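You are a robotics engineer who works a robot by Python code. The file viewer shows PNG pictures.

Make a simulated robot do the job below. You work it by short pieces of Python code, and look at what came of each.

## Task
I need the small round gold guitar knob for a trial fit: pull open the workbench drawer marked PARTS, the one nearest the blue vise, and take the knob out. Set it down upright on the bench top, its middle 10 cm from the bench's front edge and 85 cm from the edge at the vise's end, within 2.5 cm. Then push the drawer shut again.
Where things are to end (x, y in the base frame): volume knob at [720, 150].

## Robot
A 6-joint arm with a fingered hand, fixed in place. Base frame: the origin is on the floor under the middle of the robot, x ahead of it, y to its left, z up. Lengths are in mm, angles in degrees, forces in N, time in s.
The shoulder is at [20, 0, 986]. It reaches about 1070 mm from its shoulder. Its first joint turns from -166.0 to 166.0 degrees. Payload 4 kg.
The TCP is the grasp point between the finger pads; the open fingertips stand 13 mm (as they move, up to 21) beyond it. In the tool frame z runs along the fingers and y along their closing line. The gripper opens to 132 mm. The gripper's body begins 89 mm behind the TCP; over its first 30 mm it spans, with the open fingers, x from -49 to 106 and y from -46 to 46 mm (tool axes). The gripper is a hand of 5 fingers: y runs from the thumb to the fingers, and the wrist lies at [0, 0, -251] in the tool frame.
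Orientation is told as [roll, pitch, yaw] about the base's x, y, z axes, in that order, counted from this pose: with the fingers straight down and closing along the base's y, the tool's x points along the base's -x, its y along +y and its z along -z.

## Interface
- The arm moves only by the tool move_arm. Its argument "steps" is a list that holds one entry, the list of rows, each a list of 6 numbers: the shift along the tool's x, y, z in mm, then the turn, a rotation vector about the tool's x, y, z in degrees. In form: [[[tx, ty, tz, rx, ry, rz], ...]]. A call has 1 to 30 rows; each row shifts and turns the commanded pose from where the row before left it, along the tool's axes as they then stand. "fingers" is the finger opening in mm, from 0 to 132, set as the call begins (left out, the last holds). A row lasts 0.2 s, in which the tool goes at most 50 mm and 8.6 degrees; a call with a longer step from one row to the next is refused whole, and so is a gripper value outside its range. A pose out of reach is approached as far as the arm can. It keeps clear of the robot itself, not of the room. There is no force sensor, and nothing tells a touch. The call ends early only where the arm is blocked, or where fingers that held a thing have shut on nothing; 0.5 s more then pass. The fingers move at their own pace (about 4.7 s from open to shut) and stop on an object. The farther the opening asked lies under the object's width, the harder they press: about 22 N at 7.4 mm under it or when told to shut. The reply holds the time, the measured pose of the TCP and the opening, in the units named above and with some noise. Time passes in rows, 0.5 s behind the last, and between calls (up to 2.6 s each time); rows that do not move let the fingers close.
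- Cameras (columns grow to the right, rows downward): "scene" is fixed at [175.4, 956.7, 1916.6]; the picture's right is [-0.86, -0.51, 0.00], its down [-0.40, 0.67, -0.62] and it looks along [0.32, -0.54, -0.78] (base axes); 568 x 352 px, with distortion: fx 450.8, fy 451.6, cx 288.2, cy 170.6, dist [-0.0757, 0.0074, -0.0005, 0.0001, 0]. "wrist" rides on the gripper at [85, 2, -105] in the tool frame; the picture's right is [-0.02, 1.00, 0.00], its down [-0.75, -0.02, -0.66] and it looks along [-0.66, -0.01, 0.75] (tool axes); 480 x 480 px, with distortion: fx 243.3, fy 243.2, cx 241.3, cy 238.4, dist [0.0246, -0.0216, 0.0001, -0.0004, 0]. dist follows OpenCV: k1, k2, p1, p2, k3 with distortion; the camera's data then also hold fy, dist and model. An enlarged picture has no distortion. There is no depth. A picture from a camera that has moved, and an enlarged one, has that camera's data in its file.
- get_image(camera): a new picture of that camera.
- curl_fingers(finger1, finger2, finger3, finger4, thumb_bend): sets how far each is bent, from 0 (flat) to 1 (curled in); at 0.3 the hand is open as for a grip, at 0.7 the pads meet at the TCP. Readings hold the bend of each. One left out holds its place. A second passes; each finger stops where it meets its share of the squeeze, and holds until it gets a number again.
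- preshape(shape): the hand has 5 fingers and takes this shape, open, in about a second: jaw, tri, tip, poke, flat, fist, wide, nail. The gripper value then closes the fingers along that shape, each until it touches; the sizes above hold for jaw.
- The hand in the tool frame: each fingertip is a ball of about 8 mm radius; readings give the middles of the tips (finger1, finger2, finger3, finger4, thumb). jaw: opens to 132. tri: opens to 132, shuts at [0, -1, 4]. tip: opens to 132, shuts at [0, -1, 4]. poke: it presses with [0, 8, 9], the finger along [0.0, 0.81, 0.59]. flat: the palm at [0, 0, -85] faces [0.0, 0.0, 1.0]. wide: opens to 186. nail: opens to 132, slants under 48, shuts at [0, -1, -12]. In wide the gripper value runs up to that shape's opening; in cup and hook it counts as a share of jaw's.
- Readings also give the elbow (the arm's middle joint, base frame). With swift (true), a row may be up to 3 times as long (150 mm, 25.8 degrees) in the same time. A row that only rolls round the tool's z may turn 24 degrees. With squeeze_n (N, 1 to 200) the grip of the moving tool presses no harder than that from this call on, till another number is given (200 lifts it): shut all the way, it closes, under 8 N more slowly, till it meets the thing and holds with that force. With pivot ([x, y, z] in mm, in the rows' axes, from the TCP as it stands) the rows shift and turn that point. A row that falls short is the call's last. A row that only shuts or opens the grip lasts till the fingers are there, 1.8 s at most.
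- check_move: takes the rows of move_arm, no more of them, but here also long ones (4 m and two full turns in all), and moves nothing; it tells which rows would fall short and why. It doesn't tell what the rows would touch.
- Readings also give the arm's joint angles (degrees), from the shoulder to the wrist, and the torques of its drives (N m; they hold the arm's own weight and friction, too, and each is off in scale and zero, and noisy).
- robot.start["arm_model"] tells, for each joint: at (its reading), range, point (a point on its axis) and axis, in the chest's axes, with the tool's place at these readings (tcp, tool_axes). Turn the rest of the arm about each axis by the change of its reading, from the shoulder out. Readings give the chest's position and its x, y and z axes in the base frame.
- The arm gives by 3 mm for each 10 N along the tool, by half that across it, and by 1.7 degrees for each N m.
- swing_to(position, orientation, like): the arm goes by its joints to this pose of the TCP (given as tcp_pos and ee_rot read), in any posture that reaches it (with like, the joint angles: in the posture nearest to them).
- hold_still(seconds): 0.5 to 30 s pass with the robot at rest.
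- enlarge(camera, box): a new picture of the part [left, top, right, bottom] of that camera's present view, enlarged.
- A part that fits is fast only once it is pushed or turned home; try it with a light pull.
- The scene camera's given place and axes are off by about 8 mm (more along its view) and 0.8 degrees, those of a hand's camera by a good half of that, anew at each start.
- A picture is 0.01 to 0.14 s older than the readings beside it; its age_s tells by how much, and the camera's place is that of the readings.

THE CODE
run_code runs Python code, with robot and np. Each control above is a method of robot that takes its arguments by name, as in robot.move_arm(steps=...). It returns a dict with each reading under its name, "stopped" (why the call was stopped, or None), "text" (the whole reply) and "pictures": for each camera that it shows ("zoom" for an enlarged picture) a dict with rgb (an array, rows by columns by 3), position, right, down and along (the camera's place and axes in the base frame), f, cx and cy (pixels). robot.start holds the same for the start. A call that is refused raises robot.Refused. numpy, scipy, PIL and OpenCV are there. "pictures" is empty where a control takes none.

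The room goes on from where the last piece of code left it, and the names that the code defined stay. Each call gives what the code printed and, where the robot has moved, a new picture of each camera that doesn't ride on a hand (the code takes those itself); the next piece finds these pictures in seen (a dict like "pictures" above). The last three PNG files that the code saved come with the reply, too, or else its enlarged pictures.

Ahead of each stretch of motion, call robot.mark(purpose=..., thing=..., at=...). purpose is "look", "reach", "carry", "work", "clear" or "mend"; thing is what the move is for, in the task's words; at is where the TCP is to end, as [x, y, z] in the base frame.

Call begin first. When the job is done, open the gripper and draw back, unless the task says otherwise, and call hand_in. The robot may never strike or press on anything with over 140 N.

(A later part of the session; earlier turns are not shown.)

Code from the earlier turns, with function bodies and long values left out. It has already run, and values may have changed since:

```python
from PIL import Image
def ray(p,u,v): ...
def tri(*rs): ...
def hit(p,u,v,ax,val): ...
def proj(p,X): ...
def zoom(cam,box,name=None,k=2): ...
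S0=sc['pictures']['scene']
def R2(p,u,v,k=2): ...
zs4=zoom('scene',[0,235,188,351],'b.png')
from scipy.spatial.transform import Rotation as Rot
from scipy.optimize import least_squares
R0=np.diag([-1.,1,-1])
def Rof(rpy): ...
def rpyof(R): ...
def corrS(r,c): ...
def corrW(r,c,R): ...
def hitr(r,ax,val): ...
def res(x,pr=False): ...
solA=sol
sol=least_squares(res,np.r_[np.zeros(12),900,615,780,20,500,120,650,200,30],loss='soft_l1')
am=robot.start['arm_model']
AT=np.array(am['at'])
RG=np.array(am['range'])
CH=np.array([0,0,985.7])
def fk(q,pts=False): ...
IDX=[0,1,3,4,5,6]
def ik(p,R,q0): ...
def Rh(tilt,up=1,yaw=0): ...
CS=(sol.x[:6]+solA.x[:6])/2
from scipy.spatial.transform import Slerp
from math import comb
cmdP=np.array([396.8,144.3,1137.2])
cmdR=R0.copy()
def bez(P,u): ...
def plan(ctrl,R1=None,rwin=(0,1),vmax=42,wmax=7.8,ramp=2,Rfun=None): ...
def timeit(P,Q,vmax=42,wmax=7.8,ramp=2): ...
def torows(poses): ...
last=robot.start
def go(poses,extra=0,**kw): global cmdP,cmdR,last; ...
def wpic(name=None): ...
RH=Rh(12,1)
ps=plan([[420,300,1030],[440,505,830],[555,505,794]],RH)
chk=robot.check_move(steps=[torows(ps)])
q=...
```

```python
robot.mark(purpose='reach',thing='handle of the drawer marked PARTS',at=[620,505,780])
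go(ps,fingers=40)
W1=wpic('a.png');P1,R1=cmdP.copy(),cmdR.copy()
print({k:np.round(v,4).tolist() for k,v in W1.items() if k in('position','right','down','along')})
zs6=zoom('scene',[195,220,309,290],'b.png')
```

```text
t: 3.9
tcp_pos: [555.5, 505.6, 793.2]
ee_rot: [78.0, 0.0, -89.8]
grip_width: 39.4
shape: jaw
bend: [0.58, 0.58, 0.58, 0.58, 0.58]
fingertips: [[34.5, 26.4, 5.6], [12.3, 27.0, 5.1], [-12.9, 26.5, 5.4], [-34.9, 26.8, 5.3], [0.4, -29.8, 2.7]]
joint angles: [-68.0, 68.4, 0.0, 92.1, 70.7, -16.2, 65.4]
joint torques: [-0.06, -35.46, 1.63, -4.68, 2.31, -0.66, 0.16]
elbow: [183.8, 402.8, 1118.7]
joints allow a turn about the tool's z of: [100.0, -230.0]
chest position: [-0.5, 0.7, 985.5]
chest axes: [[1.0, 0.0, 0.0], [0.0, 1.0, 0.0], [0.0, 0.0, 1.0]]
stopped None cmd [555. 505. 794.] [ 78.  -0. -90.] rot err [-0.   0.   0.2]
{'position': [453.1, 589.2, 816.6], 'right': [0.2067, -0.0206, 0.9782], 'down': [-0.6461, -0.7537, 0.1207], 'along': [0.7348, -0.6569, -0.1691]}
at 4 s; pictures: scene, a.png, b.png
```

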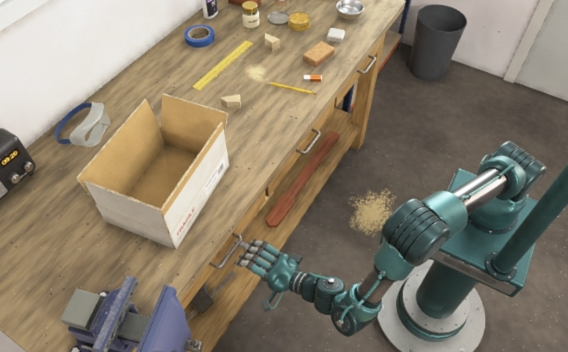

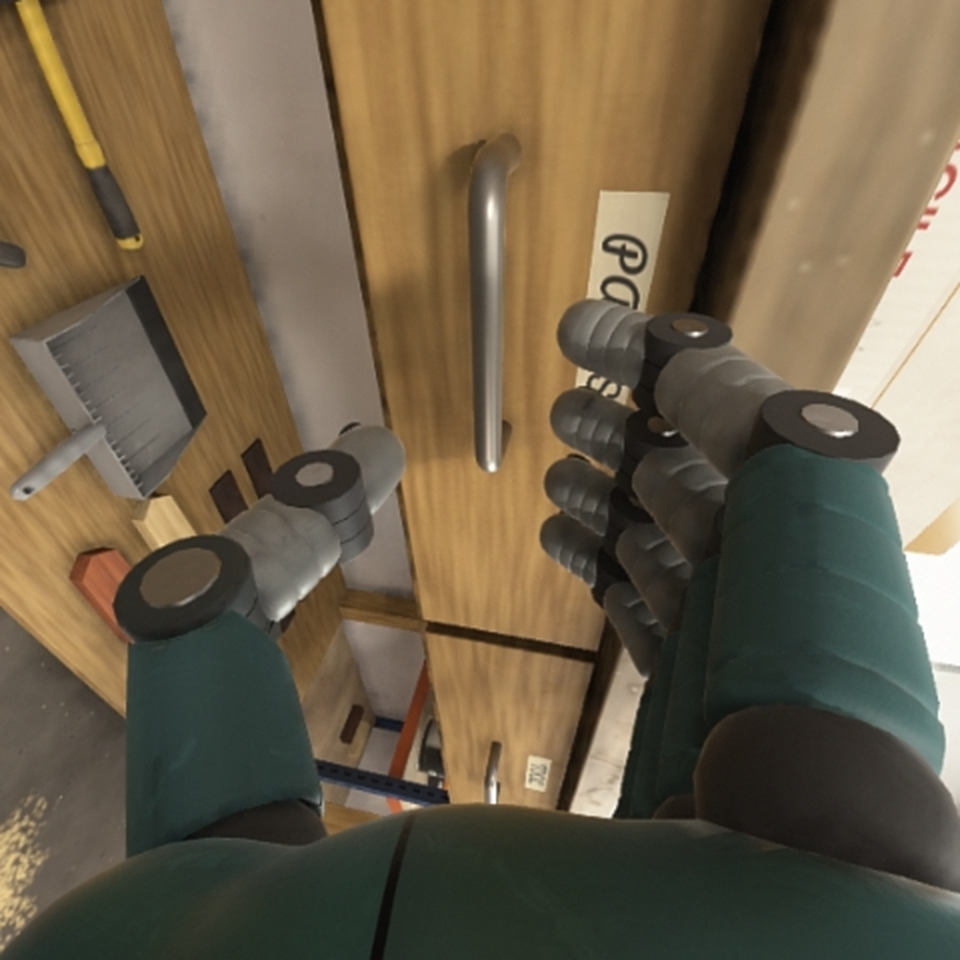

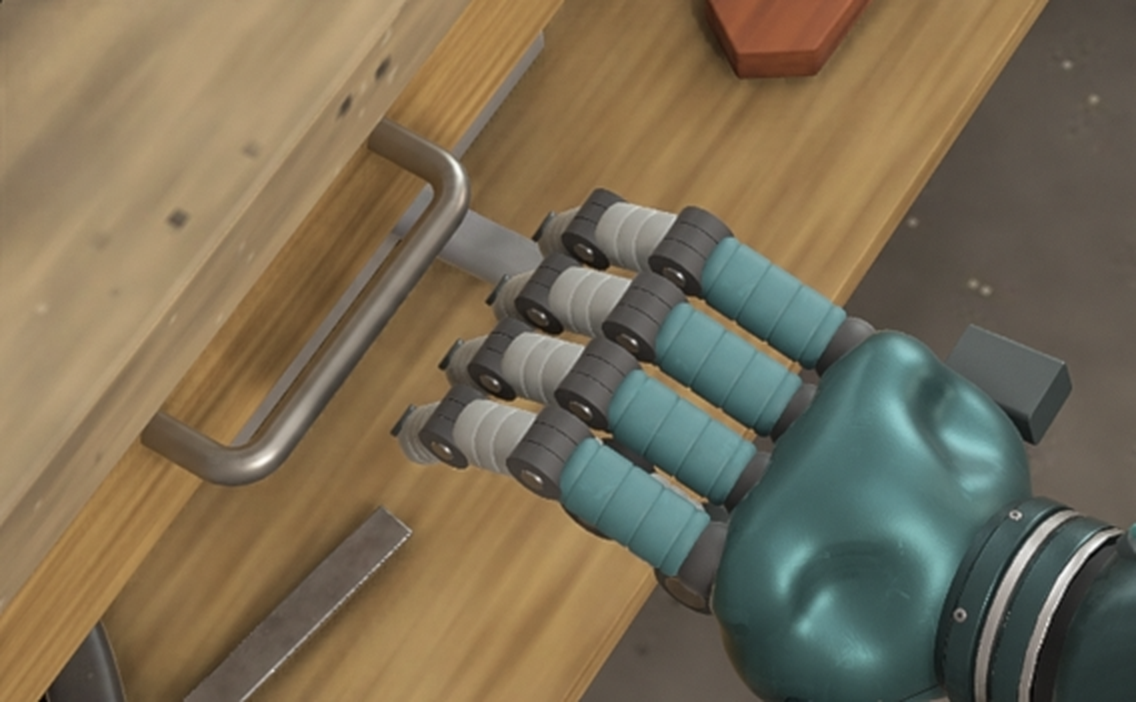

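```python
bolts=[(357,195),(244,420),(424,683),(732,692),(823,439)]
R1m=Rof(last['ee_rot']);P1m=np.array(last['tcp_pos'])
wt=[((589,332),[35,26.7,5.3]),((578,416),[11.7,26.7,5.3]),((570,483),[-11.7,26.7,5.3]),((563,537),[-35,26.7,5.3]),((374,455),[0,-29.5,2.8])]
def perp(r,X): return np.cross(X-r[0],r[1])
def res2(x):
    r=list(res(x));r[21:31]=[a*.4 for a in r[21:31]]
    cs=x[:6];cw=x[6:12];h,hx,hz,hy1,hy2,hl,fx,br,bz=x[12:21]
    for uv,t in wt: r+=list(perp(corrW(R2(W1,*uv),cw,R1),P1m+R1m@t)/1)
    for uv in[(488,240),(488,420)]: r.append((hitr(corrW(R2(W1,*uv),cw,R1),0,hx)[2]-hz)/.7)
    r+=list(perp(corrW(R2(W1,505,151),cw,R1),np.array([fx,hy2+hl/2,hz]))/1)
    r+=list(perp(corrW(R2(W1,500,430),cw,R1),np.array([fx,hy2-hl/2,hz]))/1.5)
    for uv in[(955,160),(838,385)]: r.append((hitr(corrW(R2(W1,*uv),cw,R1),0,620)[2]-h)/1.5)
    r+=list(perp(corrS(R2(zs6,425,440),cs),P1m+R1m@[35,26.7,5.3])/1.5)
    return np.array(r)
s2=least_squares(res2,solA.x,loss='soft_l1')
print(np.round(s2.x,2).tolist());print(s2.fun)
print(np.sqrt(np.diag(np.linalg.inv(s2.jac.T@s2.jac))))
CS=s2.x[:6];CW=s2.x[6:12]
for nm,uv,x in[('front bottom',(360,220),650),('front top',(745,100),650),('top underside',(785,130),620),('front corner',(428,621),650),('front corner top',(598,651),650)]:
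    print(nm,hitr(corrW(R2(W1,*uv),CW,R1),0,x))
for nm,uv,x in[('dip',(688,326),45),('pip',(829,420),46),('t ip',(315,474),10),('t mp',(181,576),12)]:
    o,d=corrW(R2(W1,*uv),CW,R1);print(nm,hitr((R1m.T@(o-P1m),R1m.T@d),0,x))
```

```text
[2.65, 0.94, 5.02, -0.37, 0.51, -0.13, -0.1, 1.34, 4.45, 0.17, -0.21, -0.04, 896.55, 615.54, 783.08, 20.96, 507.18, 111.15, 648.67, 214.44, 48.71]
[ 0.4  0.2  0.8 -0.6  0.8 -0.2 -0.   0.4  1.5  0.5 -0.6 -0.1  1.2  0.4
 -0.1  0.3  0.   0.3  0.1  0.3  0.1  0.1 -1.3  1.1 -1.1  1.5 -0.2  1.
  0.4 -0.1  0.5 -0.1 -0.6 -0.5 -0.4  0.6  0.1 -1.  -0.4  0.2  0.   0.2
 -1.1 -0.7  0.6 -1.1 -1.3 -1.6 -1.5 -0.3  0.7  0.3 -0.1  1.1 -0.   0.3
  0.2 -0.7  0.2 -0.5  0.2  0.2  0.2 -0.2 -0.1  1.1 -1.   0.3  0.6 -0.6
  0.4  0.5 -0.4  0.3  0.3 -0.4  0.3  0.3 -0.6 -0.1 -0.8  1.1  1.  -0.3
  0.1  0.1  0.3  0.3  0.8 -1.2  2.9  2.3 -0.3 -1.2  0.3]
[3.  4.2 2.5 0.2 0.1 0.1 1.  0.8 1.5 0.2 0.2 0.2 1.3 1.1 0.8 2.1 1.  1.
 1.4 2.8 8.5]
front bottom [650.  540.2 726.3]
front top [650.  576.2 853.9]
top underside [620.  572.2 859.4]
front corner [650.  262.5 726.2]
front corner top [650.  263.8 853.2]
dip [ 45.   39.2 -15.8]
pip [ 46.   47.5 -47.1]
t ip [ 10.  -37.8 -14.7]
t mp [ 12.  -53.9 -45.1]
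at 4 s; pictures: none, as the robot has not moved
```

```python
robot.mark(purpose='reach',thing='handle of the drawer marked PARTS',at=[623,507,783])
go(plan([[590,507,785],[623,507,783]],vmax=25))
go([],extra=1,fingers=0,squeeze_n=30)
W2=wpic('a.png')
zs7=zoom('scene',[195,220,309,290],'b.png')
```

```text
t: 5.2
tcp_pos: [624.2, 506.4, 782.5]
ee_rot: [78.0, -0.1, -89.8]
grip_width: 39.4
shape: jaw
bend: [0.58, 0.58, 0.58, 0.58, 0.58]
fingertips: [[34.5, 26.4, 5.6], [12.3, 27.0, 5.1], [-12.9, 26.5, 5.4], [-34.9, 26.8, 5.3], [0.4, -29.8, 2.7]]
joint angles: [-61.9, 71.4, 0.0, 82.6, 65.8, -19.0, 56.8]
joint torques: [-0.57, -37.33, 1.88, -5.93, 1.96, -0.82, 0.14]
elbow: [228.3, 393.1, 1094.2]
joints allow a turn about the tool's z of: [110.0, -220.0]
chest position: [-0.5, 0.7, 985.5]
chest axes: [[1.0, 0.0001, 0.0], [-0.0001, 1.0, 0.0], [0.0, 0.0, 1.0]]
stopped None cmd [623. 507. 783.] [ 78.   0. -90.] rot err [-0.1 -0.   0.2]
t: 7.7
tcp_pos: [624.0, 506.4, 782.6]
ee_rot: [78.1, 0.0, -89.8]
grip_width: 0.0
shape: jaw
bend: [0.71, 0.71, 0.72, 0.72, 0.7]
fingertips: [[34.7, 3.5, 5.0], [11.9, 4.0, 4.9], [-11.7, 3.8, 5.0], [-34.4, 3.9, 4.4], [0.2, -8.0, 3.4]]
joint angles: [-61.9, 71.3, 0.0, 82.8, 65.8, -19.1, 56.9]
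joint torques: [-0.24, -36.41, 1.69, -5.97, 2.07, -0.75, 0.01]
elbow: [228.0, 393.0, 1091.1]
joints allow a turn about the tool's z of: [110.0, -220.0]
chest position: [-0.5, 0.7, 985.5]
chest axes: [[1.0, 0.0, 0.0], [0.0, 1.0, 0.0], [0.0, 0.0, 1.0]]
stopped None cmd [623. 507. 783.] [ 78.   0. -90.] rot err [ 0.  -0.1  0.2]
at 8 s; pictures: scene, a.png, b.png
```

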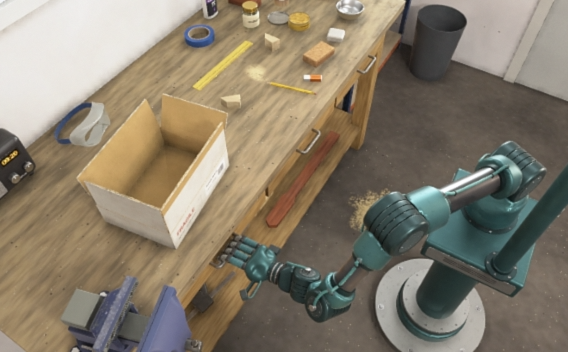

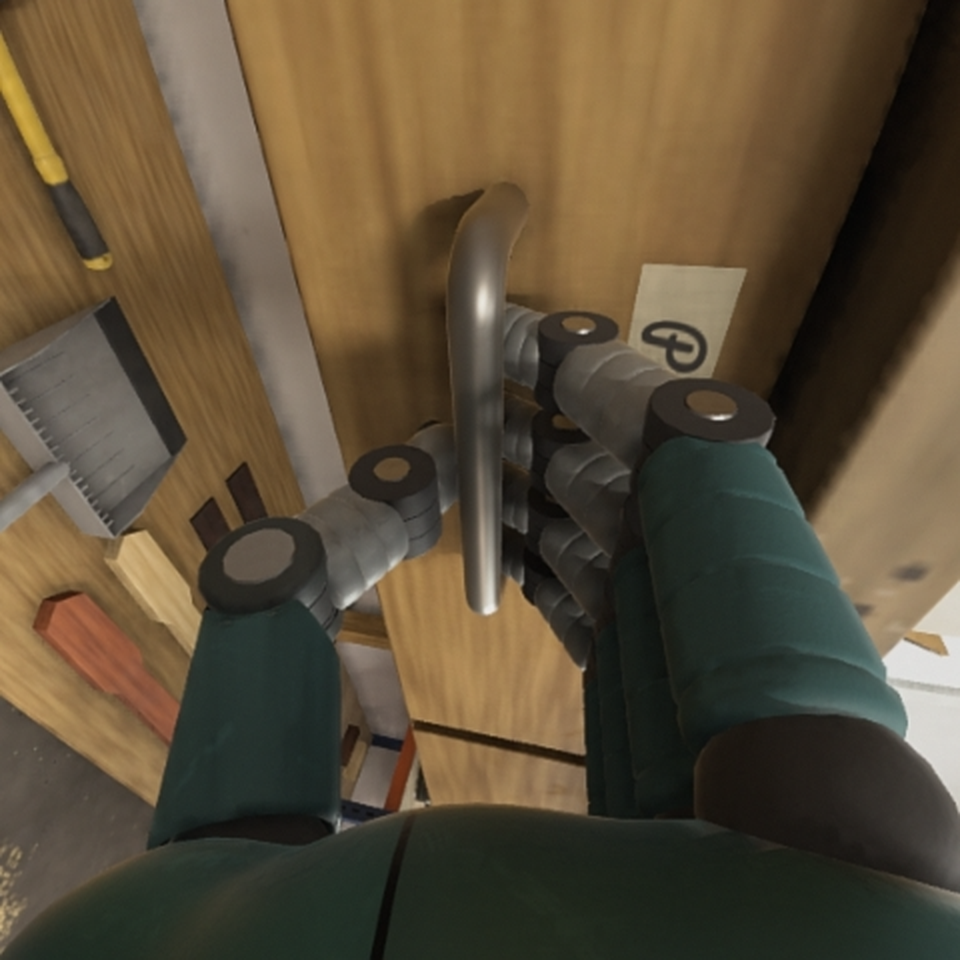

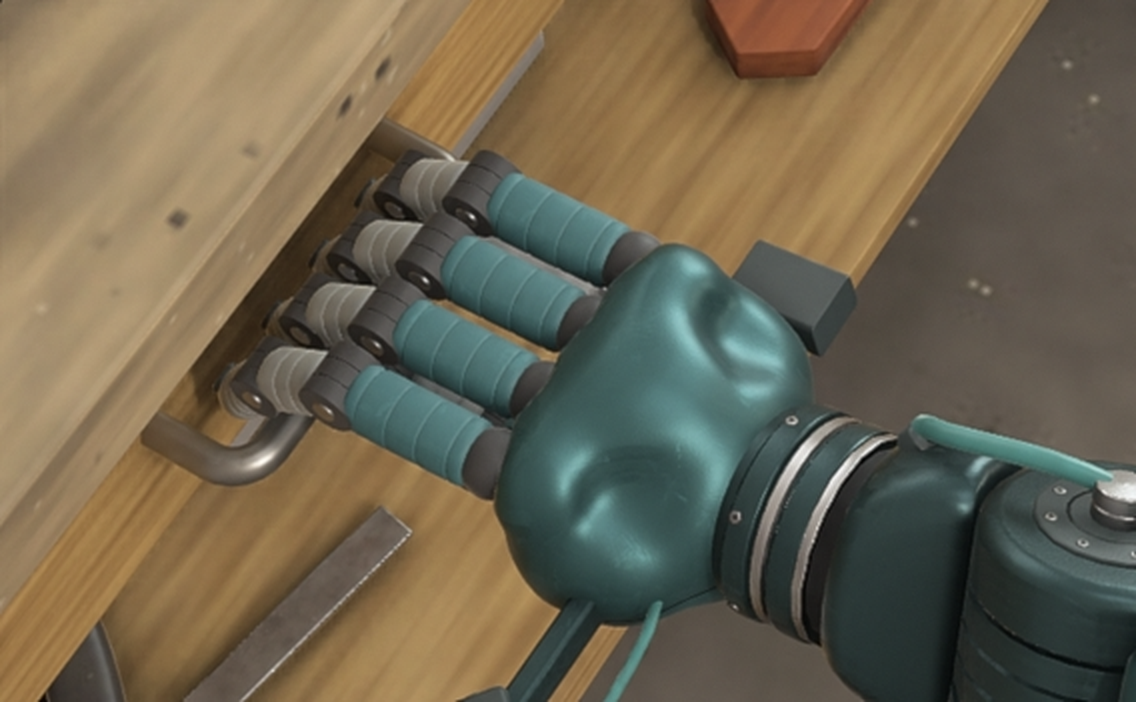

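```python
robot.mark(purpose='work',thing='drawer marked PARTS',at=[423,507,783])
go(plan([[423,507,783]],vmax=20,ramp=3))
W3=wpic('a.png')
zs8=zoom('scene',[170,180,350,345],'b.png')
```

```text
t: 11.0
tcp_pos: [426.3, 506.5, 781.5]
ee_rot: [78.1, -0.1, -89.8]
grip_width: 0.0
shape: jaw
bend: [0.73, 0.72, 0.72, 0.74, 0.72]
fingertips: [[35.1, -0.1, 3.9], [11.6, 1.5, 5.1], [-11.9, 2.5, 4.6], [-34.6, -1.6, 3.0], [0.6, -5.0, 0.6]]
joint angles: [-81.4, 68.4, 0.0, 102.5, 76.8, -6.5, 79.2]
joint torques: [-2.51, -35.74, 1.83, -3.53, 3.58, -0.29, 0.03]
elbow: [87.3, 435.4, 1117.0]
joints allow a turn about the tool's z of: [90.0, -250.0]
chest position: [-0.4, 0.7, 985.5]
chest axes: [[1.0, 0.0, -0.0001], [0.0, 1.0, -0.0001], [0.0001, 0.0001, 1.0]]
stopped None cmd [423. 507. 783.] [ 78.   0. -90.] rot err [-0.1 -0.1  0.2]
at 11 s; pictures: scene, a.png, b.png
```

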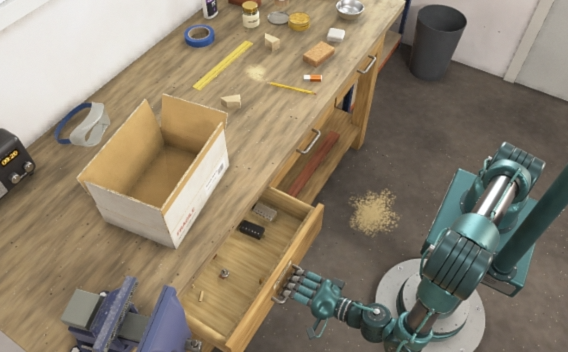

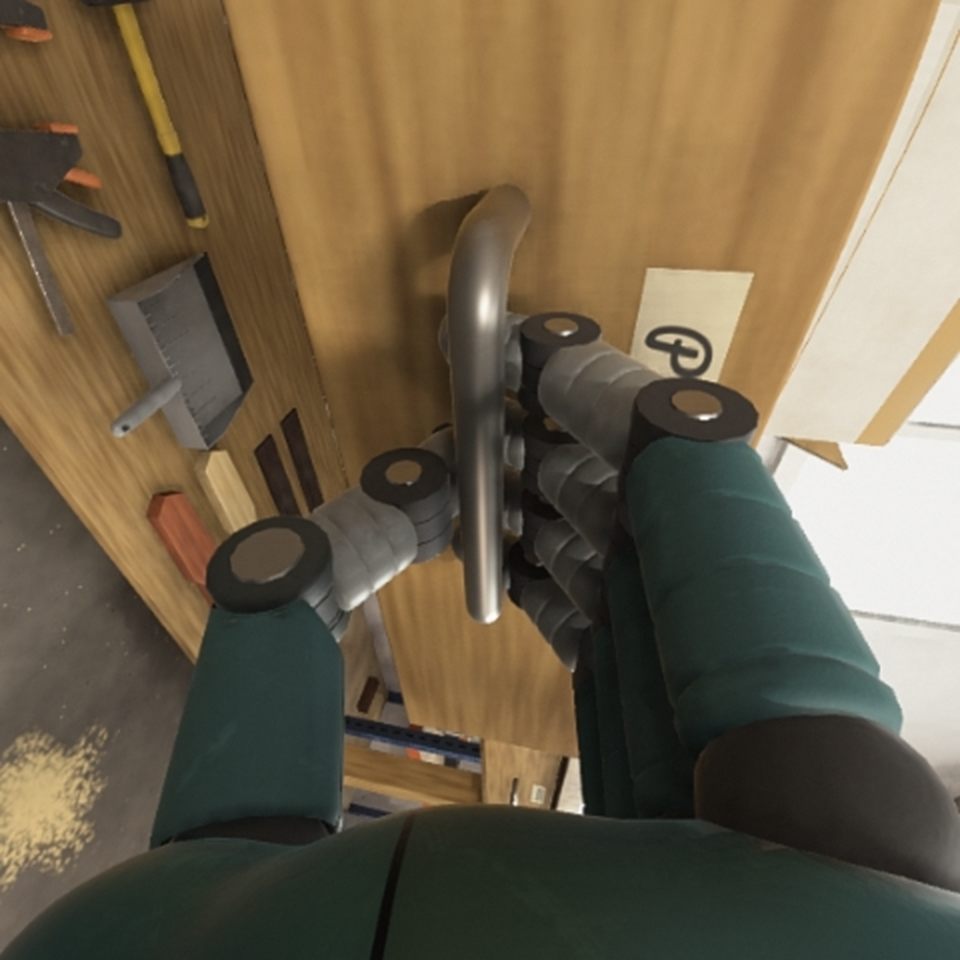

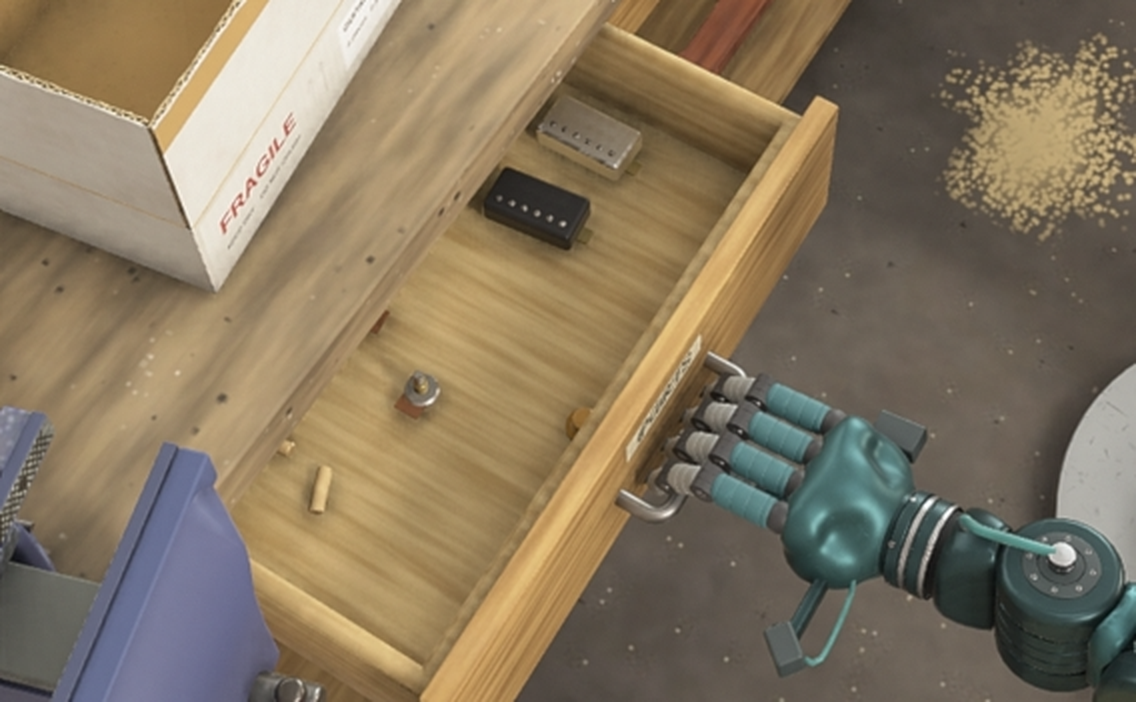

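```python
Xk=hit(zs8,290,211,2,745);uv=proj(S0,Xk);print(Xk,uv)
zs9=zoom('scene',[int(uv[0]-47),int(uv[1]-29),int(uv[0]+47),int(uv[1]+29)],'a.png')
for z in(735,745,760): print(z,hitr(corrS(R2(zs8,581,424),CS),2,z))
for nm,uv,z in[('front top outer',(837,106),853),('front top inner',(817,96),853),('box front inner top',(783,122),835),('side inner top',(605,37),835),('side floor corner',(750,174),745),('side floor',(565,82),745),('pot',(420,397),745),('black',(570,249),745),('dowel',(320,490),745),('side2 top',(420,690),835),('wall inner',(425,665),835)]:
    print(nm,hitr(corrS(R2(zs8,*uv),CS),2,z))
```

```text
[512.5 527.4 745. ] [262.4 280.5]
735 [507.  515.2 735. ]
745 [504.2 519.  745. ]
760 [500.  524.5 760. ]
front top outer [448.8 273.6 853. ]
front top inner [464.4 273.3 853. ]
box front inner top [479.2 293.  835. ]
side inner top [623.2 294.4 835. ]
side floor corner [503.  290.5 745. ]
side floor [663.6 290.9 745. ]
pot [607.7 557.8 745. ]
black [582.4 410.6 745. ]
dowel [625.5 644.4 745. ]
side2 top [471.1 733.8 835. ]
wall inner [476.8 721.1 835. ]
at 11 s; pictures: a.png
```

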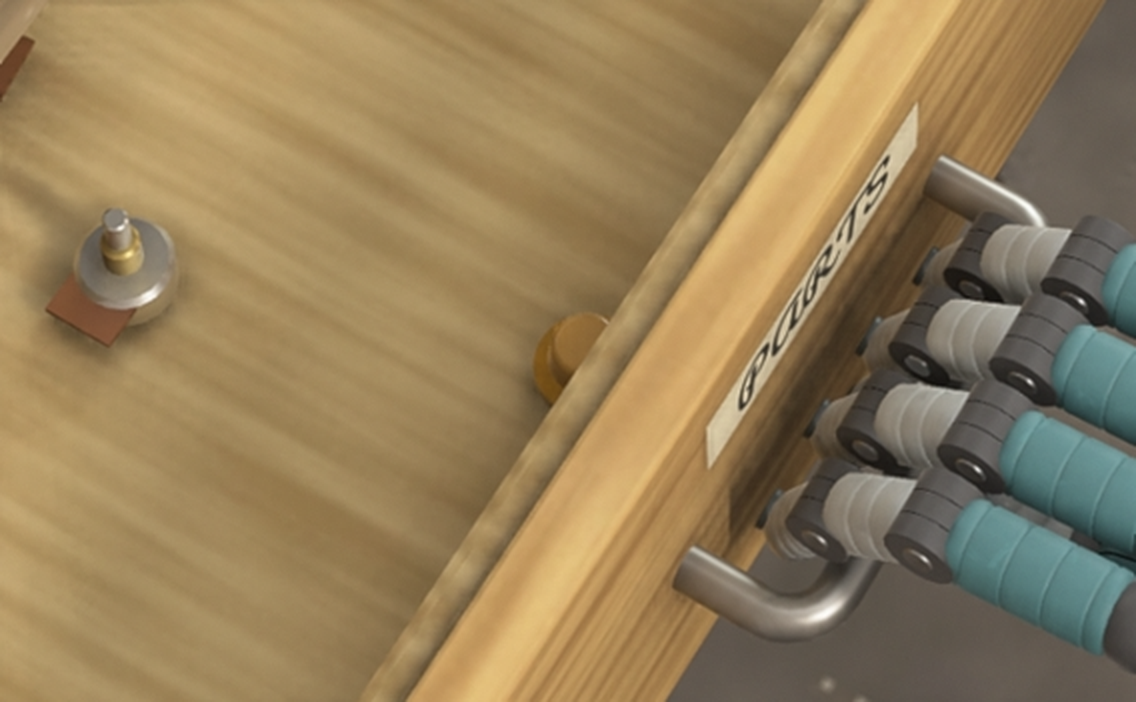

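```python
robot.mark(purpose='work',thing='drawer marked PARTS',at=[363,507,783])
r=go(plan([[393,507,783]],vmax=15,ramp=1))
if r['stopped'] is None and r['tcp_pos'][0]<399:
    r=go(plan([[363,507,783]],vmax=15,ramp=1))
zs10=zoom('scene',[190,186,370,351],'b.png')
uv=proj(S0,Xk-[60,0,0])
zs11=zoom('scene',[int(uv[0]-47),int(uv[1]-29),int(uv[0]+47),int(uv[1]+29)],'a.png')
```

```text
t: 12.2
tcp_pos: [395.8, 505.5, 782.0]
ee_rot: [78.0, 0.0, -89.8]
grip_width: 0.0
shape: jaw
bend: [0.73, 0.72, 0.72, 0.74, 0.72]
fingertips: [[35.1, -0.1, 3.9], [11.6, 1.5, 5.1], [-11.9, 2.5, 4.6], [-34.6, -1.6, 3.0], [0.6, -5.0, 0.6]]
joint angles: [-84.7, 68.2, 0.0, 104.3, 77.4, -3.7, 81.5]
joint torques: [-2.34, -35.09, 1.89, -2.84, 3.48, -0.1, 0.06]
elbow: [60.2, 435.5, 1118.0]
joints allow a turn about the tool's z of: [90.0, -250.0]
chest position: [-0.4, 0.7, 985.5]
chest axes: [[1.0, 0.0, -0.0001], [0.0, 1.0, 0.0], [0.0001, 0.0, 1.0]]
stopped None cmd [393. 507. 783.] [ 78.   0. -90.] rot err [-0.   0.   0.2]
t: 13.5
tcp_pos: [365.3, 506.5, 781.4]
ee_rot: [78.0, 0.0, -89.8]
grip_width: 0.0
shape: jaw
bend: [0.73, 0.72, 0.72, 0.74, 0.72]
fingertips: [[35.1, -0.1, 3.9], [11.6, 1.5, 5.1], [-11.9, 2.5, 4.6], [-34.6, -1.6, 3.0], [0.6, -5.0, 0.6]]
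joint angles: [-88.0, 68.1, 0.0, 105.6, 77.9, -0.8, 83.3]
joint torques: [-3.43, -35.37, 1.75, -2.91, 3.61, -0.25, 0.11]
elbow: [34.4, 440.1, 1113.8]
joints allow a turn about the tool's z of: [80.0, -250.0]
chest position: [-0.4, 0.7, 985.5]
chest axes: [[1.0, 0.0, -0.0001], [0.0, 1.0, 0.0], [0.0001, 0.0, 1.0]]
stopped None cmd [363. 507. 783.] [ 78.   0. -90.] rot err [-0.   0.   0.2]
at 13 s; pictures: scene, b.png, a.png
```

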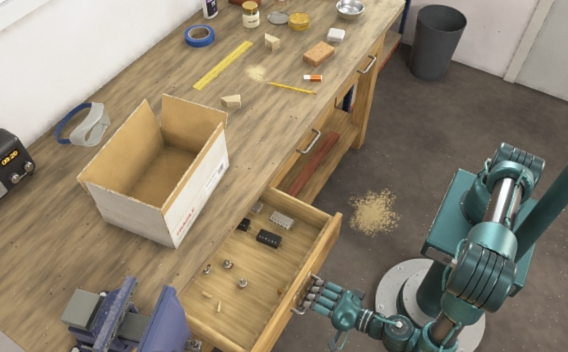

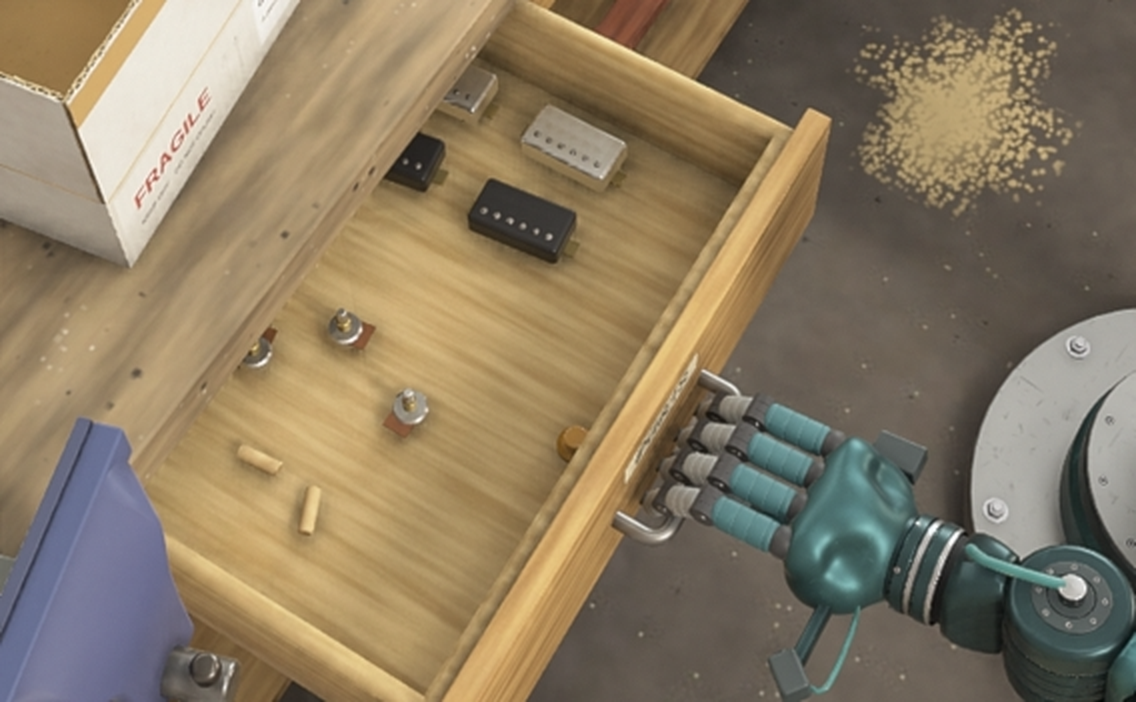

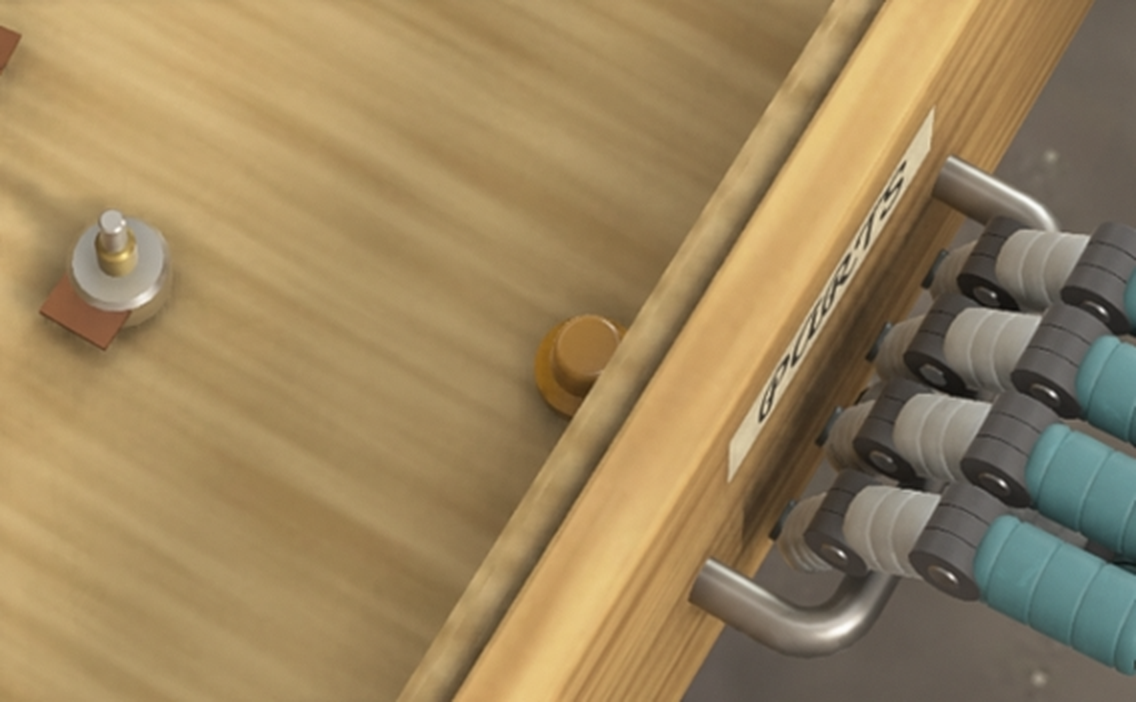

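```python
robot.mark(purpose='clear',thing='handle of the drawer marked PARTS',at=[320,507,795])
go([(cmdP,cmdR)]+plan([[340,507,783],[320,507,795]],vmax=25,ramp=1),fingers=30)
robot.mark(purpose='reach',thing='gold guitar knob',at=[445,519,762])
r=robot.preshape(shape='tip');print(r['text'])
W4=wpic('a.png')
zs12=zoom('scene',[260,255,410,350],'b.png')
```

```text
t: 16.0
tcp_pos: [321.5, 505.8, 794.8]
ee_rot: [77.9, 0.2, -89.7]
grip_width: 30.8
shape: jaw
bend: [0.61, 0.61, 0.61, 0.61, 0.6]
fingertips: [[34.8, 23.4, 5.0], [11.4, 22.1, 4.5], [-12.1, 22.5, 4.9], [-35.3, 22.9, 4.6], [0.9, -24.9, 3.0]]
joint angles: [-93.1, 66.3, 0.0, 108.1, 78.3, 3.9, 85.1]
joint torques: [-1.3, -32.44, 1.91, -2.7, 2.3, -0.5, 0.0]
elbow: [-3.8, 431.1, 1131.6]
joints allow a turn about the tool's z of: [80.0, -250.0]
chest position: [-0.5, 0.7, 985.5]
chest axes: [[1.0, 0.0, 0.0], [0.0, 1.0, 0.0], [0.0, 0.0, 1.0]]
stopped None cmd [320. 507. 795.] [ 78.   0. -90.] rot err [0.2 0.1 0.3]
t: 16.9
tcp_pos: [321.5, 506.1, 794.8]
ee_rot: [78.0, 0.1, -89.7]
grip_width: 132.0
shape: tip
bend: [0.09, 0.32, 0.31, 0.08, 0.32]
fingertips: [[35.3, 95.8, -7.2], [12.3, 71.1, 6.0], [-12.9, 71.5, 5.5], [-34.8, 95.6, -7.8], [0.4, -71.2, 4.9]]
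joint angles: [-93.1, 66.3, 0.0, 108.1, 78.3, 3.8, 85.2]
joint torques: [-1.36, -32.56, 1.81, -2.5, 2.26, -0.58, 0.09]
elbow: [-0.4, 431.5, 1133.4]
chest position: [-0.5, 0.7, 985.5]
chest axes: [[1.0, 0.0, 0.0], [0.0, 1.0, 0.0], [0.0, 0.0, 1.0]]
at 17 s; pictures: scene, a.png, b.png
```

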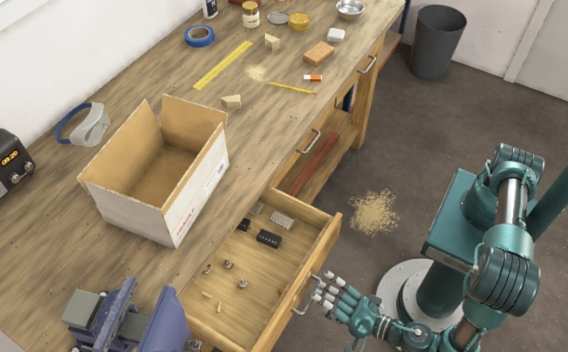

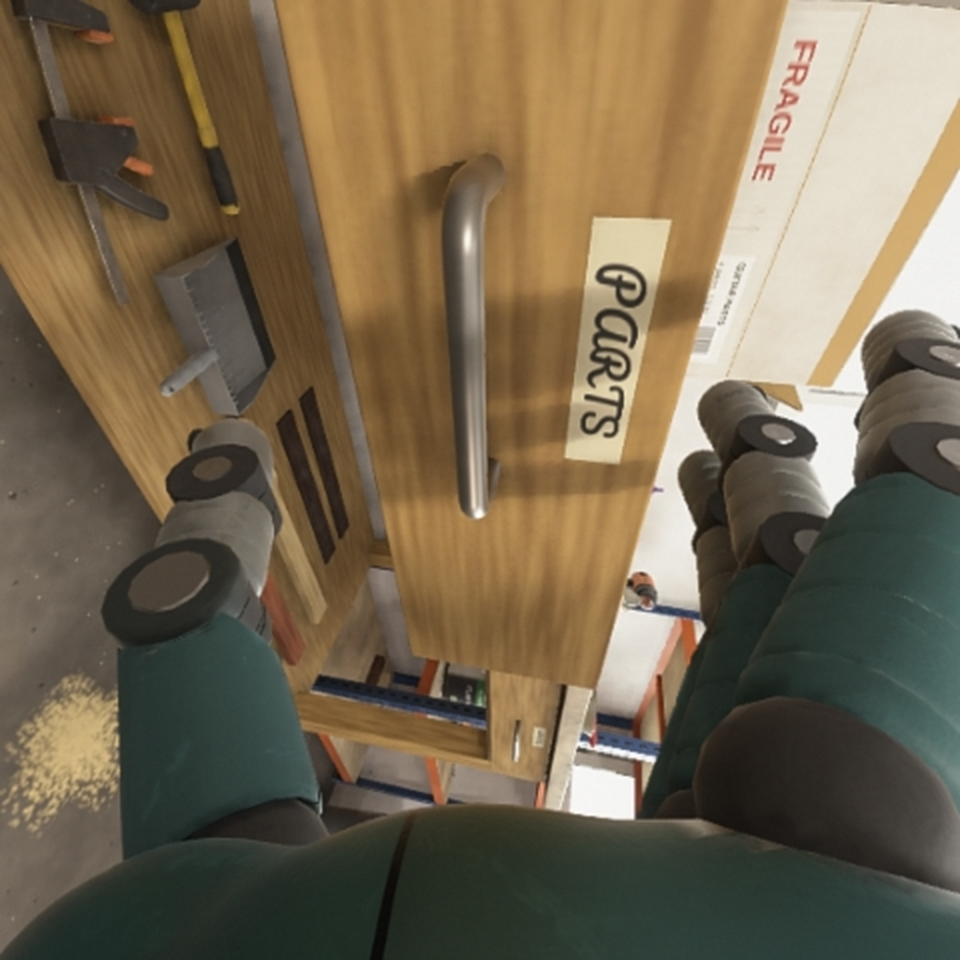

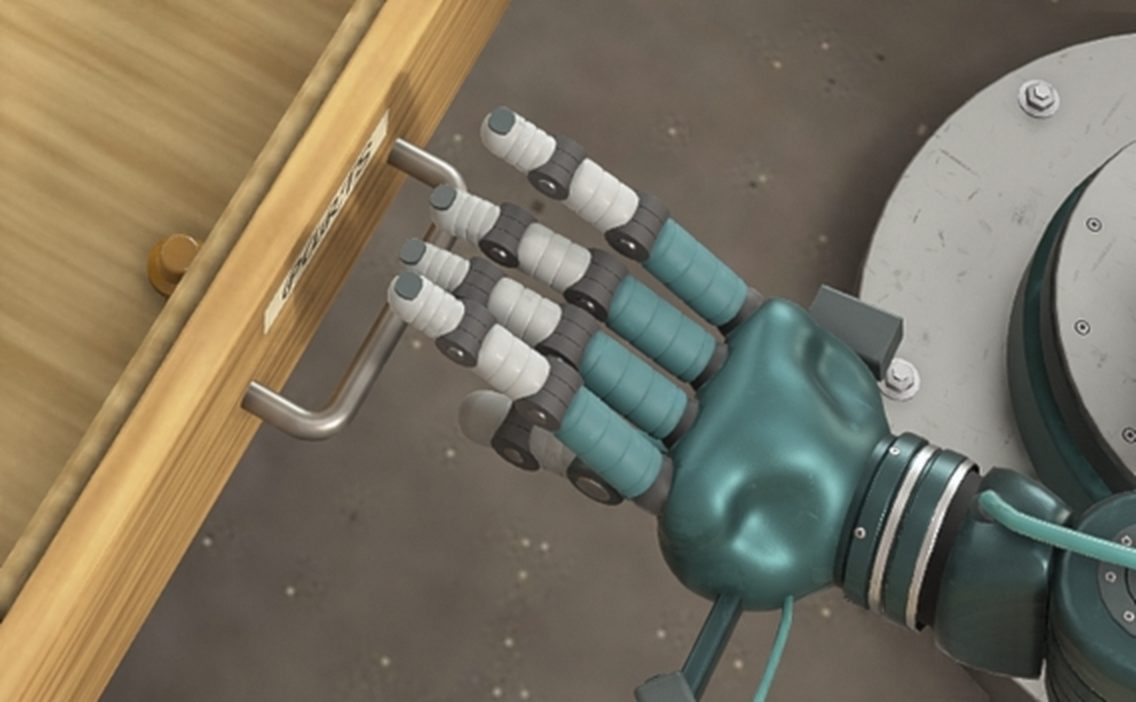

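```python
def Rg(psi,th,ph): 
    return (Rot.from_euler('x',-ph,degrees=True)*Rot.from_euler('y',th,degrees=True)*Rot.from_euler('z',-180+psi,degrees=True)).as_matrix()@R0
def handmodel(op):
    S=[]
    def chain(x,pts,rs):
        for (a,b,ra,rb) in zip(pts[:-1],pts[1:],rs[:-1],rs[1:]):
            for t in np.linspace(0,1,7): S.append([x,a[0]+(b[0]-a[0])*t,a[1]+(b[1]-a[1])*t,ra+(rb-ra)*t])
    d=(op-39.4)/2
    for x in(11.7,-11.7): chain(x,[(32,-93),(47.5+.5*d,-47),(39.2+.8*d,-15.8),(26.7+d,5.2)],[12,12,10,8.3])
    for x in(35,-35): chain(x,[(32,-93),(68,-60),(90,-35),(103,-13)],[12,12,10,8.3])
    chain(0,[(-32,-93),(-54-.5*d,-45),(-37.8-.8*d,-14.7),(-29.6-d,3)],[15,15,11.5,9.5])
    for x in np.linspace(-43,43,7):
        for y in np.linspace(-38,38,7):
            for z in(-95,-110,-130): S.append([x,y,z,8])
    for z in(-127,-145):
        for y in(-12,12): S.append([-62,y,z,8])
    S+= [[88,2,-110,22],[65,0,-120,12],[0,0,-170,40],[0,0,-210,42],[0,0,-251,55]]
    return np.array(S)
def boxd(C,lo,hi):
    q=np.maximum(np.array(lo)-C,C-np.array(hi));return np.linalg.norm(np.maximum(q,0),axis=1)+np.minimum(q.max(1),0)
FZ=745
OBS={'panel':([389,263,726],[407,751,853]),'wall':([407,280,735],[419,735,835]),'floor':([407,280,700],[900,735,FZ]),'top':([620,-1000,858],[1300,1000,898]),'handle':([350,446,777],[389,568,790]),'vise':([460,735,880],[800,950,1075]),'box':([700,270,897],[970,660,1075])}
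def clear(p,R,op):
    S=handmodel(op);C=S[:,:3]@R.T+p
    return {k:round(float((boxd(C,*v)-S[:,3]).min()),1) for k,v in OBS.items()}
for psi,th,ph in[(12,12,6),(15,10,6),(20,10,6),(10,15,6),(15,15,6),(20,15,6),(15,20,6),(5,20,6)]:
    print(psi,th,ph,clear(np.array([443,519,FZ+17]),Rg(psi,th,ph),36))
RK=Rg(15,13,6)
ps=plan([[290,507,900],[370,520,960],[468,530,890]],RK,wmax=7)
print(len(ps),robot.check_move(steps=[torows(ps)])['text'])
q=np.array(last['joint angles'])
for i,(p,R) in enumerate(ps):
    q,e=ik(p,R,q);c=clear(p,R,max(36,132-5.5*i));print(p,q,round(e,1),min(c.items(),key=lambda a:a[1]))
```

```text
12 12 6 {'panel': 3.2, 'wall': 4.8, 'floor': 2.5, 'top': 48.1, 'handle': 37.8, 'vise': 135.3, 'box': 134.9}
15 10 6 {'panel': 0.5, 'wall': 3.3, 'floor': 2.7, 'top': 51.9, 'handle': 34.2, 'vise': 135.2, 'box': 137.9}
20 10 6 {'panel': 1.1, 'wall': -1.1, 'floor': 2.3, 'top': 54.0, 'handle': 30.4, 'vise': 135.2, 'box': 140.1}
10 15 6 {'panel': 8.5, 'wall': 3.0, 'floor': 2.0, 'top': 44.0, 'handle': 39.9, 'vise': 135.7, 'box': 131.9}
15 15 6 {'panel': 7.4, 'wall': 6.7, 'floor': 1.3, 'top': 45.5, 'handle': 37.2, 'vise': 135.7, 'box': 133.4}
20 15 6 {'panel': 6.9, 'wall': 3.1, 'floor': 0.7, 'top': 47.6, 'handle': 33.7, 'vise': 135.7, 'box': 135.4}
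15 20 6 {'panel': 15.8, 'wall': 6.7, 'floor': 0.0, 'top': 41.9, 'handle': 38.5, 'vise': 136.3, 'box': 116.2}
5 20 6 {'panel': 7.8, 'wall': -4.2, 'floor': 1.6, 'top': 39.6, 'handle': 36.3, 'vise': 136.3, 'box': 116.2}
18 would fall short: row 18 (row 18: the arm can't take that pose from this posture; short by 7.0 mm and 3.0 degrees; another posture of the arm reaches the last pose)
fingertips at the last pose, as now bent (base frame): [[527.0, 446.0, 892.0], [496.0, 464.0, 884.0], [474.0, 457.0, 890.0], [461.0, 430.0, 909.0], [449.0, 598.0, 882.0]]
[318.3 507.  801.5] [-93.1  64.7   0.  107.3  77.2   6.2  84.1] 0.0 ('panel', 43.4)
[315.6 507.1 814.1] [-92.8  61.7   0.  106.3  75.    9.8  82.7] 0.0 ('panel', 46.6)
[313.7 507.6 832.1] [-91.9  57.6   0.  104.3  72.1  15.3  80.7] 0.0 ('handle', 49.7)
[314.1 508.3 848.8] [-90.6  54.2   0.  101.7  69.6  20.7  78.8] 0.0 ('handle', 51.3)
[316.7 509.2 864. ] [-88.8  51.3   0.   98.6  67.5  26.2  77.2] 0.0 ('handle', 53.5)
[321.3 510.3 877.7] [-86.7  49.1   0.   95.2  65.7  31.7  75.8] 0.0 ('handle', 58.5)
[327.8 511.6 889.7] [-84.3  47.5   0.   91.4  64.   37.3  74.6] 0.0 ('handle', 65.0)
[336.1 513.1 899.9] [-81.6  46.5   0.   87.4  62.4  42.8  73.7] 0.0 ('handle', 72.2)
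[346.  514.8 908.1] [-78.7  46.    0.   83.2  60.8  48.4  73.2] 0.0 ('panel', 64.7)
[357.4 516.5 914.3] [-75.6  46.    0.   78.8  59.1  54.1  73. ] 0.0 ('panel', 56.9)
[370.2 518.3 918.4] [-72.4  46.6   0.   74.3  57.1  59.8  73.5] 0.0 ('panel', 50.0)
[384.2 520.2 920.1] [-69.   47.5   0.   69.9  54.4  65.4  74.9] 0.0 ('panel', 44.5)
[399.3 522.2 919.5] [-65.4  48.6   0.   65.8  50.   70.9  78.1] 0.0 ('panel', 41.4)
[415.4 524.2 916.2] [-61.4  49.6   0.   62.7  41.4  75.7  85.5] 0.0 ('panel', 40.9)
[432.3 526.1 910.3] [-56.6  50.3   0.   60.9  24.5  79.4 100.5] 0.0 ('panel', 39.5)
[449.9 528.1 901.6] [-50.5  52.3   0.   57.8  -2.2  82.  124.3] 0.0 ('panel', 42.8)
[461.9 529.4 894.2] [-44.8  57.4   0.   49.2 -37.6  85.3 156.4] 1.2 ('panel', 48.7)
[468. 530. 890.] [-43.6  58.    0.   49.  -41.8  83.8 160.5] 7.6 ('panel', 52.8)
at 17 s; pictures: scene
```

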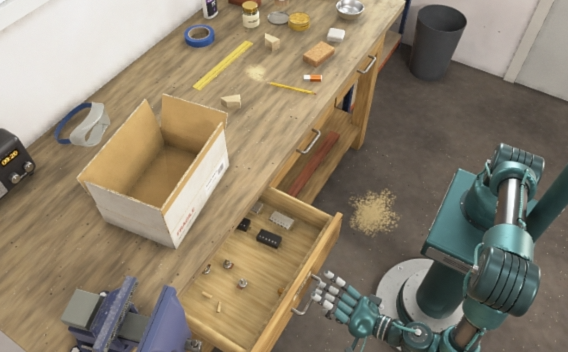

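```python
def jac(q):
    p0,R=fk(q);J=[]
    for i in IDX:
        d=np.array(q,float);d[i]+=.01;p,Q=fk(d);J.append(np.r_[(p-p0)/.01/5,Rot.from_matrix(Q@R.T).as_rotvec(degrees=True)/.01])
    return np.array(J).T
def allik(p,R):
    out=[]
    for j5 in(-70,-35,0,35,70):
        for j6 in(65,100):
            yaw=rpyof(R)[2]; yaw=yaw-360 if yaw>120 else yaw
            q,e=ik(p,R,[-48,55,0,65,j5,j6,-yaw-42-j5])
            if e<.5 and not any(np.abs(q-o).max()<1 for o in out): out.append(q)
    return out
for psi,th,ph in[(15,13,6),(15,13,0),(15,15,3),(15,10,3),(15,13,-5),(15,5,0)]:
    for p in([443,519,762],[455,520,820],[465,520,885]):
        print((psi,th,ph),p,[(q.round(0).tolist(),round(float(np.linalg.svd(jac(q))[1][-1]),3)) for q in allik(np.array(p),Rg(psi,th,ph))])
```

```text
(15, 13, 6) [443, 519, 762] [([-47.0, 60.0, 0.0, 66.0, -14.0, 67.0, 135.0], 0.271)]
(15, 13, 6) [455, 520, 820] [([-46.0, 57.0, 0.0, 61.0, -19.0, 74.0, 139.0], 0.182)]
(15, 13, 6) [465, 520, 885] [([-53.0, 65.0, 0.0, 35.0, 68.0, 97.0, 61.0], 0.131)]
(15, 13, 0) [443, 519, 762] [([-45.0, 58.0, 0.0, 71.0, -18.0, 59.0, 135.0], 0.305)]
(15, 13, 0) [455, 520, 820] [([-44.0, 55.0, 0.0, 67.0, -23.0, 66.0, 139.0], 0.235)]
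(15, 13, 0) [465, 520, 885] [([-42.0, 53.0, 0.0, 59.0, -34.0, 74.0, 150.0], 0.11)]
(15, 15, 3) [443, 519, 762] [([-45.0, 60.0, 0.0, 66.0, -21.0, 65.0, 138.0], 0.252)]
(15, 15, 3) [455, 520, 820] [([-44.0, 58.0, 0.0, 61.0, -28.0, 72.0, 145.0], 0.16)]
(15, 15, 3) [465, 520, 885] [([-53.0, 66.0, 0.0, 32.0, 73.0, 101.0, 54.0], 0.146)]
(15, 10, 3) [443, 519, 762] [([-47.0, 57.0, 0.0, 71.0, -11.0, 60.0, 132.0], 0.336)]
(15, 10, 3) [455, 520, 820] [([-47.0, 54.0, 0.0, 67.0, -13.0, 67.0, 134.0], 0.276)]
(15, 10, 3) [465, 520, 885] [([-45.0, 52.0, 0.0, 61.0, -20.0, 75.0, 139.0], 0.164), ([-54.0, 67.0, 0.0, 31.0, 84.0, 96.0, 45.0], 0.14)]
(15, 13, -5) [443, 519, 762] [([-44.0, 56.0, 0.0, 75.0, -21.0, 53.0, 134.0], 0.328)]
(15, 13, -5) [455, 520, 820] [([-42.0, 53.0, 0.0, 71.0, -25.0, 60.0, 138.0], 0.271)]
(15, 13, -5) [465, 520, 885] [([-41.0, 51.0, 0.0, 65.0, -34.0, 68.0, 147.0], 0.171)]
(15, 5, 0) [443, 519, 762] [([-49.0, 54.0, 0.0, 78.0, -6.0, 51.0, 128.0], 0.386)]
(15, 5, 0) [455, 520, 820] [([-48.0, 51.0, 0.0, 74.0, -7.0, 58.0, 129.0], 0.365)]
(15, 5, 0) [465, 520, 885] [([-47.0, 48.0, 0.0, 69.0, -9.0, 66.0, 130.0], 0.301)]
at 17 s; pictures: none, as the robot has not moved
```

```python
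RK=Rg(15,5,0)
ps=plan([[295,507,900],[390,515,955],[475,520,870]],RK,wmax=7)
print(len(ps),robot.check_move(steps=[torows(ps)])['text'])
q=np.array(last['joint angles'])
for i,(p,R) in enumerate(ps):
    q,e=ik(p,R,q);c=clear(p,R,max(36,132-5.5*i));print(p,q,round(e,1),min(c.items(),key=lambda a:a[1]))
```

```text
18 every row is in reach
fingertips at the last pose, as now bent (base frame): [[534.0, 436.0, 872.0], [504.0, 454.0, 861.0], [482.0, 447.0, 863.0], [467.0, 418.0, 878.0], [456.0, 588.0, 866.0]]
[318.6 507.  801.5] [-93.1  64.7   0.  107.5  77.2   5.9  84.3] 0.0 ('panel', 43.2)
[316.7 507.1 814.1] [-92.8  61.6   0.  106.8  74.9   9.   83.5] 0.0 ('panel', 46.0)
[316.  507.4 831.9] [-91.8  57.4   0.  105.4  71.8  13.6  82.4] 0.0 ('handle', 47.1)
[317.7 507.8 848.2] [-90.4  53.7   0.  103.6  68.9  18.2  81.3] 0.0 ('handle', 47.2)
[321.7 508.3 863. ] [-88.6  50.6   0.  101.3  66.2  22.7  80.5] 0.0 ('handle', 47.9)
[327.8 509.  876. ] [-86.4  48.    0.   98.8  63.5  27.3  80. ] 0.0 ('handle', 51.8)
[335.6 509.8 887.3] [-83.9  45.8   0.   96.   60.7  31.8  79.9] 0.0 ('handle', 57.8)
[345.2 510.7 896.6] [-81.1  44.2   0.   93.1  57.8  36.4  80.2] 0.0 ('panel', 62.9)
[356.2 511.6 903.7] [-78.1  43.1   0.   90.1  54.5  40.9  81.1] 0.0 ('panel', 53.1)
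[368.6 512.6 908.7] [-74.8  42.4   0.   87.1  50.7  45.4  82.7] 0.0 ('panel', 44.3)
[382.  513.7 911.3] [-71.3  42.1   0.   84.3  46.2  49.7  85.2] 0.0 ('panel', 37.0)
[396.4 514.8 911.4] [-67.6  42.1   0.   81.5  40.7  53.7  88.9] 0.0 ('panel', 32.3)
[411.4 515.9 908.9] [-63.7  42.6   0.   79.   33.9  57.4  93.9] 0.0 ('panel', 31.4)
[427.  516.9 903.6] [-59.6  43.4   0.   76.6  25.4  60.5 100.6] 0.0 ('panel', 30.1)
[442.9 518.  895.5] [-55.3  44.7   0.   74.2  15.3  62.9 108.9] 0.0 ('panel', 31.5)
[459.  519.  884.3] [-50.8  46.6   0.   71.6   3.8  64.5 118.5] 0.0 ('panel', 39.1)
[469.7 519.7 875.1] [-47.9  48.4   0.   69.6  -4.5  65.2 125.6] 0.0 ('wall', 46.2)
[475. 520. 870.] [-46.4  49.4   0.   68.4  -8.7  65.4 129.3] 0.0 ('wall', 48.7)
at 17 s; pictures: scene
```

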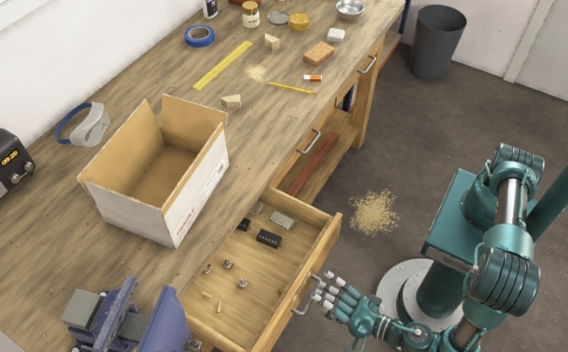

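```python
P4,R4=np.array([321.5,506,794.8]),Rof([78,.1,-89.7])
robot.mark(purpose='reach',thing='gold guitar knob',at=[445,519,762])
go(ps,fingers=34)
W5=wpic('a.png');P5,R5=np.array(last['tcp_pos']),Rof(last['ee_rot'])
uv=proj(W5,[443,519,752]);print(uv)
zw5=zoom('wrist',[int(uv[0]-50),int(uv[1]-40),int(uv[0]+50),int(uv[1]+60)],'b.png')
```

```text
t: 21.1
tcp_pos: [476.5, 520.0, 870.1]
ee_rot: [-1.2, -4.9, -165.0]
grip_width: 34.7
shape: tip
bend: [0.01, 0.6, 0.6, 0.01, 0.59]
fingertips: [[34.3, 103.1, -12.9], [12.4, 24.5, 5.0], [-12.2, 25.1, 5.0], [-35.0, 103.4, -12.2], [0.1, -26.7, 2.3]]
joint angles: [-46.4, 49.5, 0.0, 68.2, -8.7, 65.7, 129.2]
joint torques: [-1.06, -34.71, 1.79, -9.22, -0.17, 0.0, 0.03]
elbow: [278.1, 271.2, 1250.5]
joints allow a turn about the tool's z of: [40.0, -300.0]
chest position: [-0.5, 0.6, 985.5]
chest axes: [[1.0, -0.0001, 0.0], [0.0001, 1.0, 0.0001], [0.0, -0.0001, 1.0]]
stopped None cmd [475. 520. 870.] [  -1.3   -4.8 -164.9] rot err [-0.1  0.  -0. ]
[236.3 170.1]
at 21 s; pictures: scene, a.png, b.png
```

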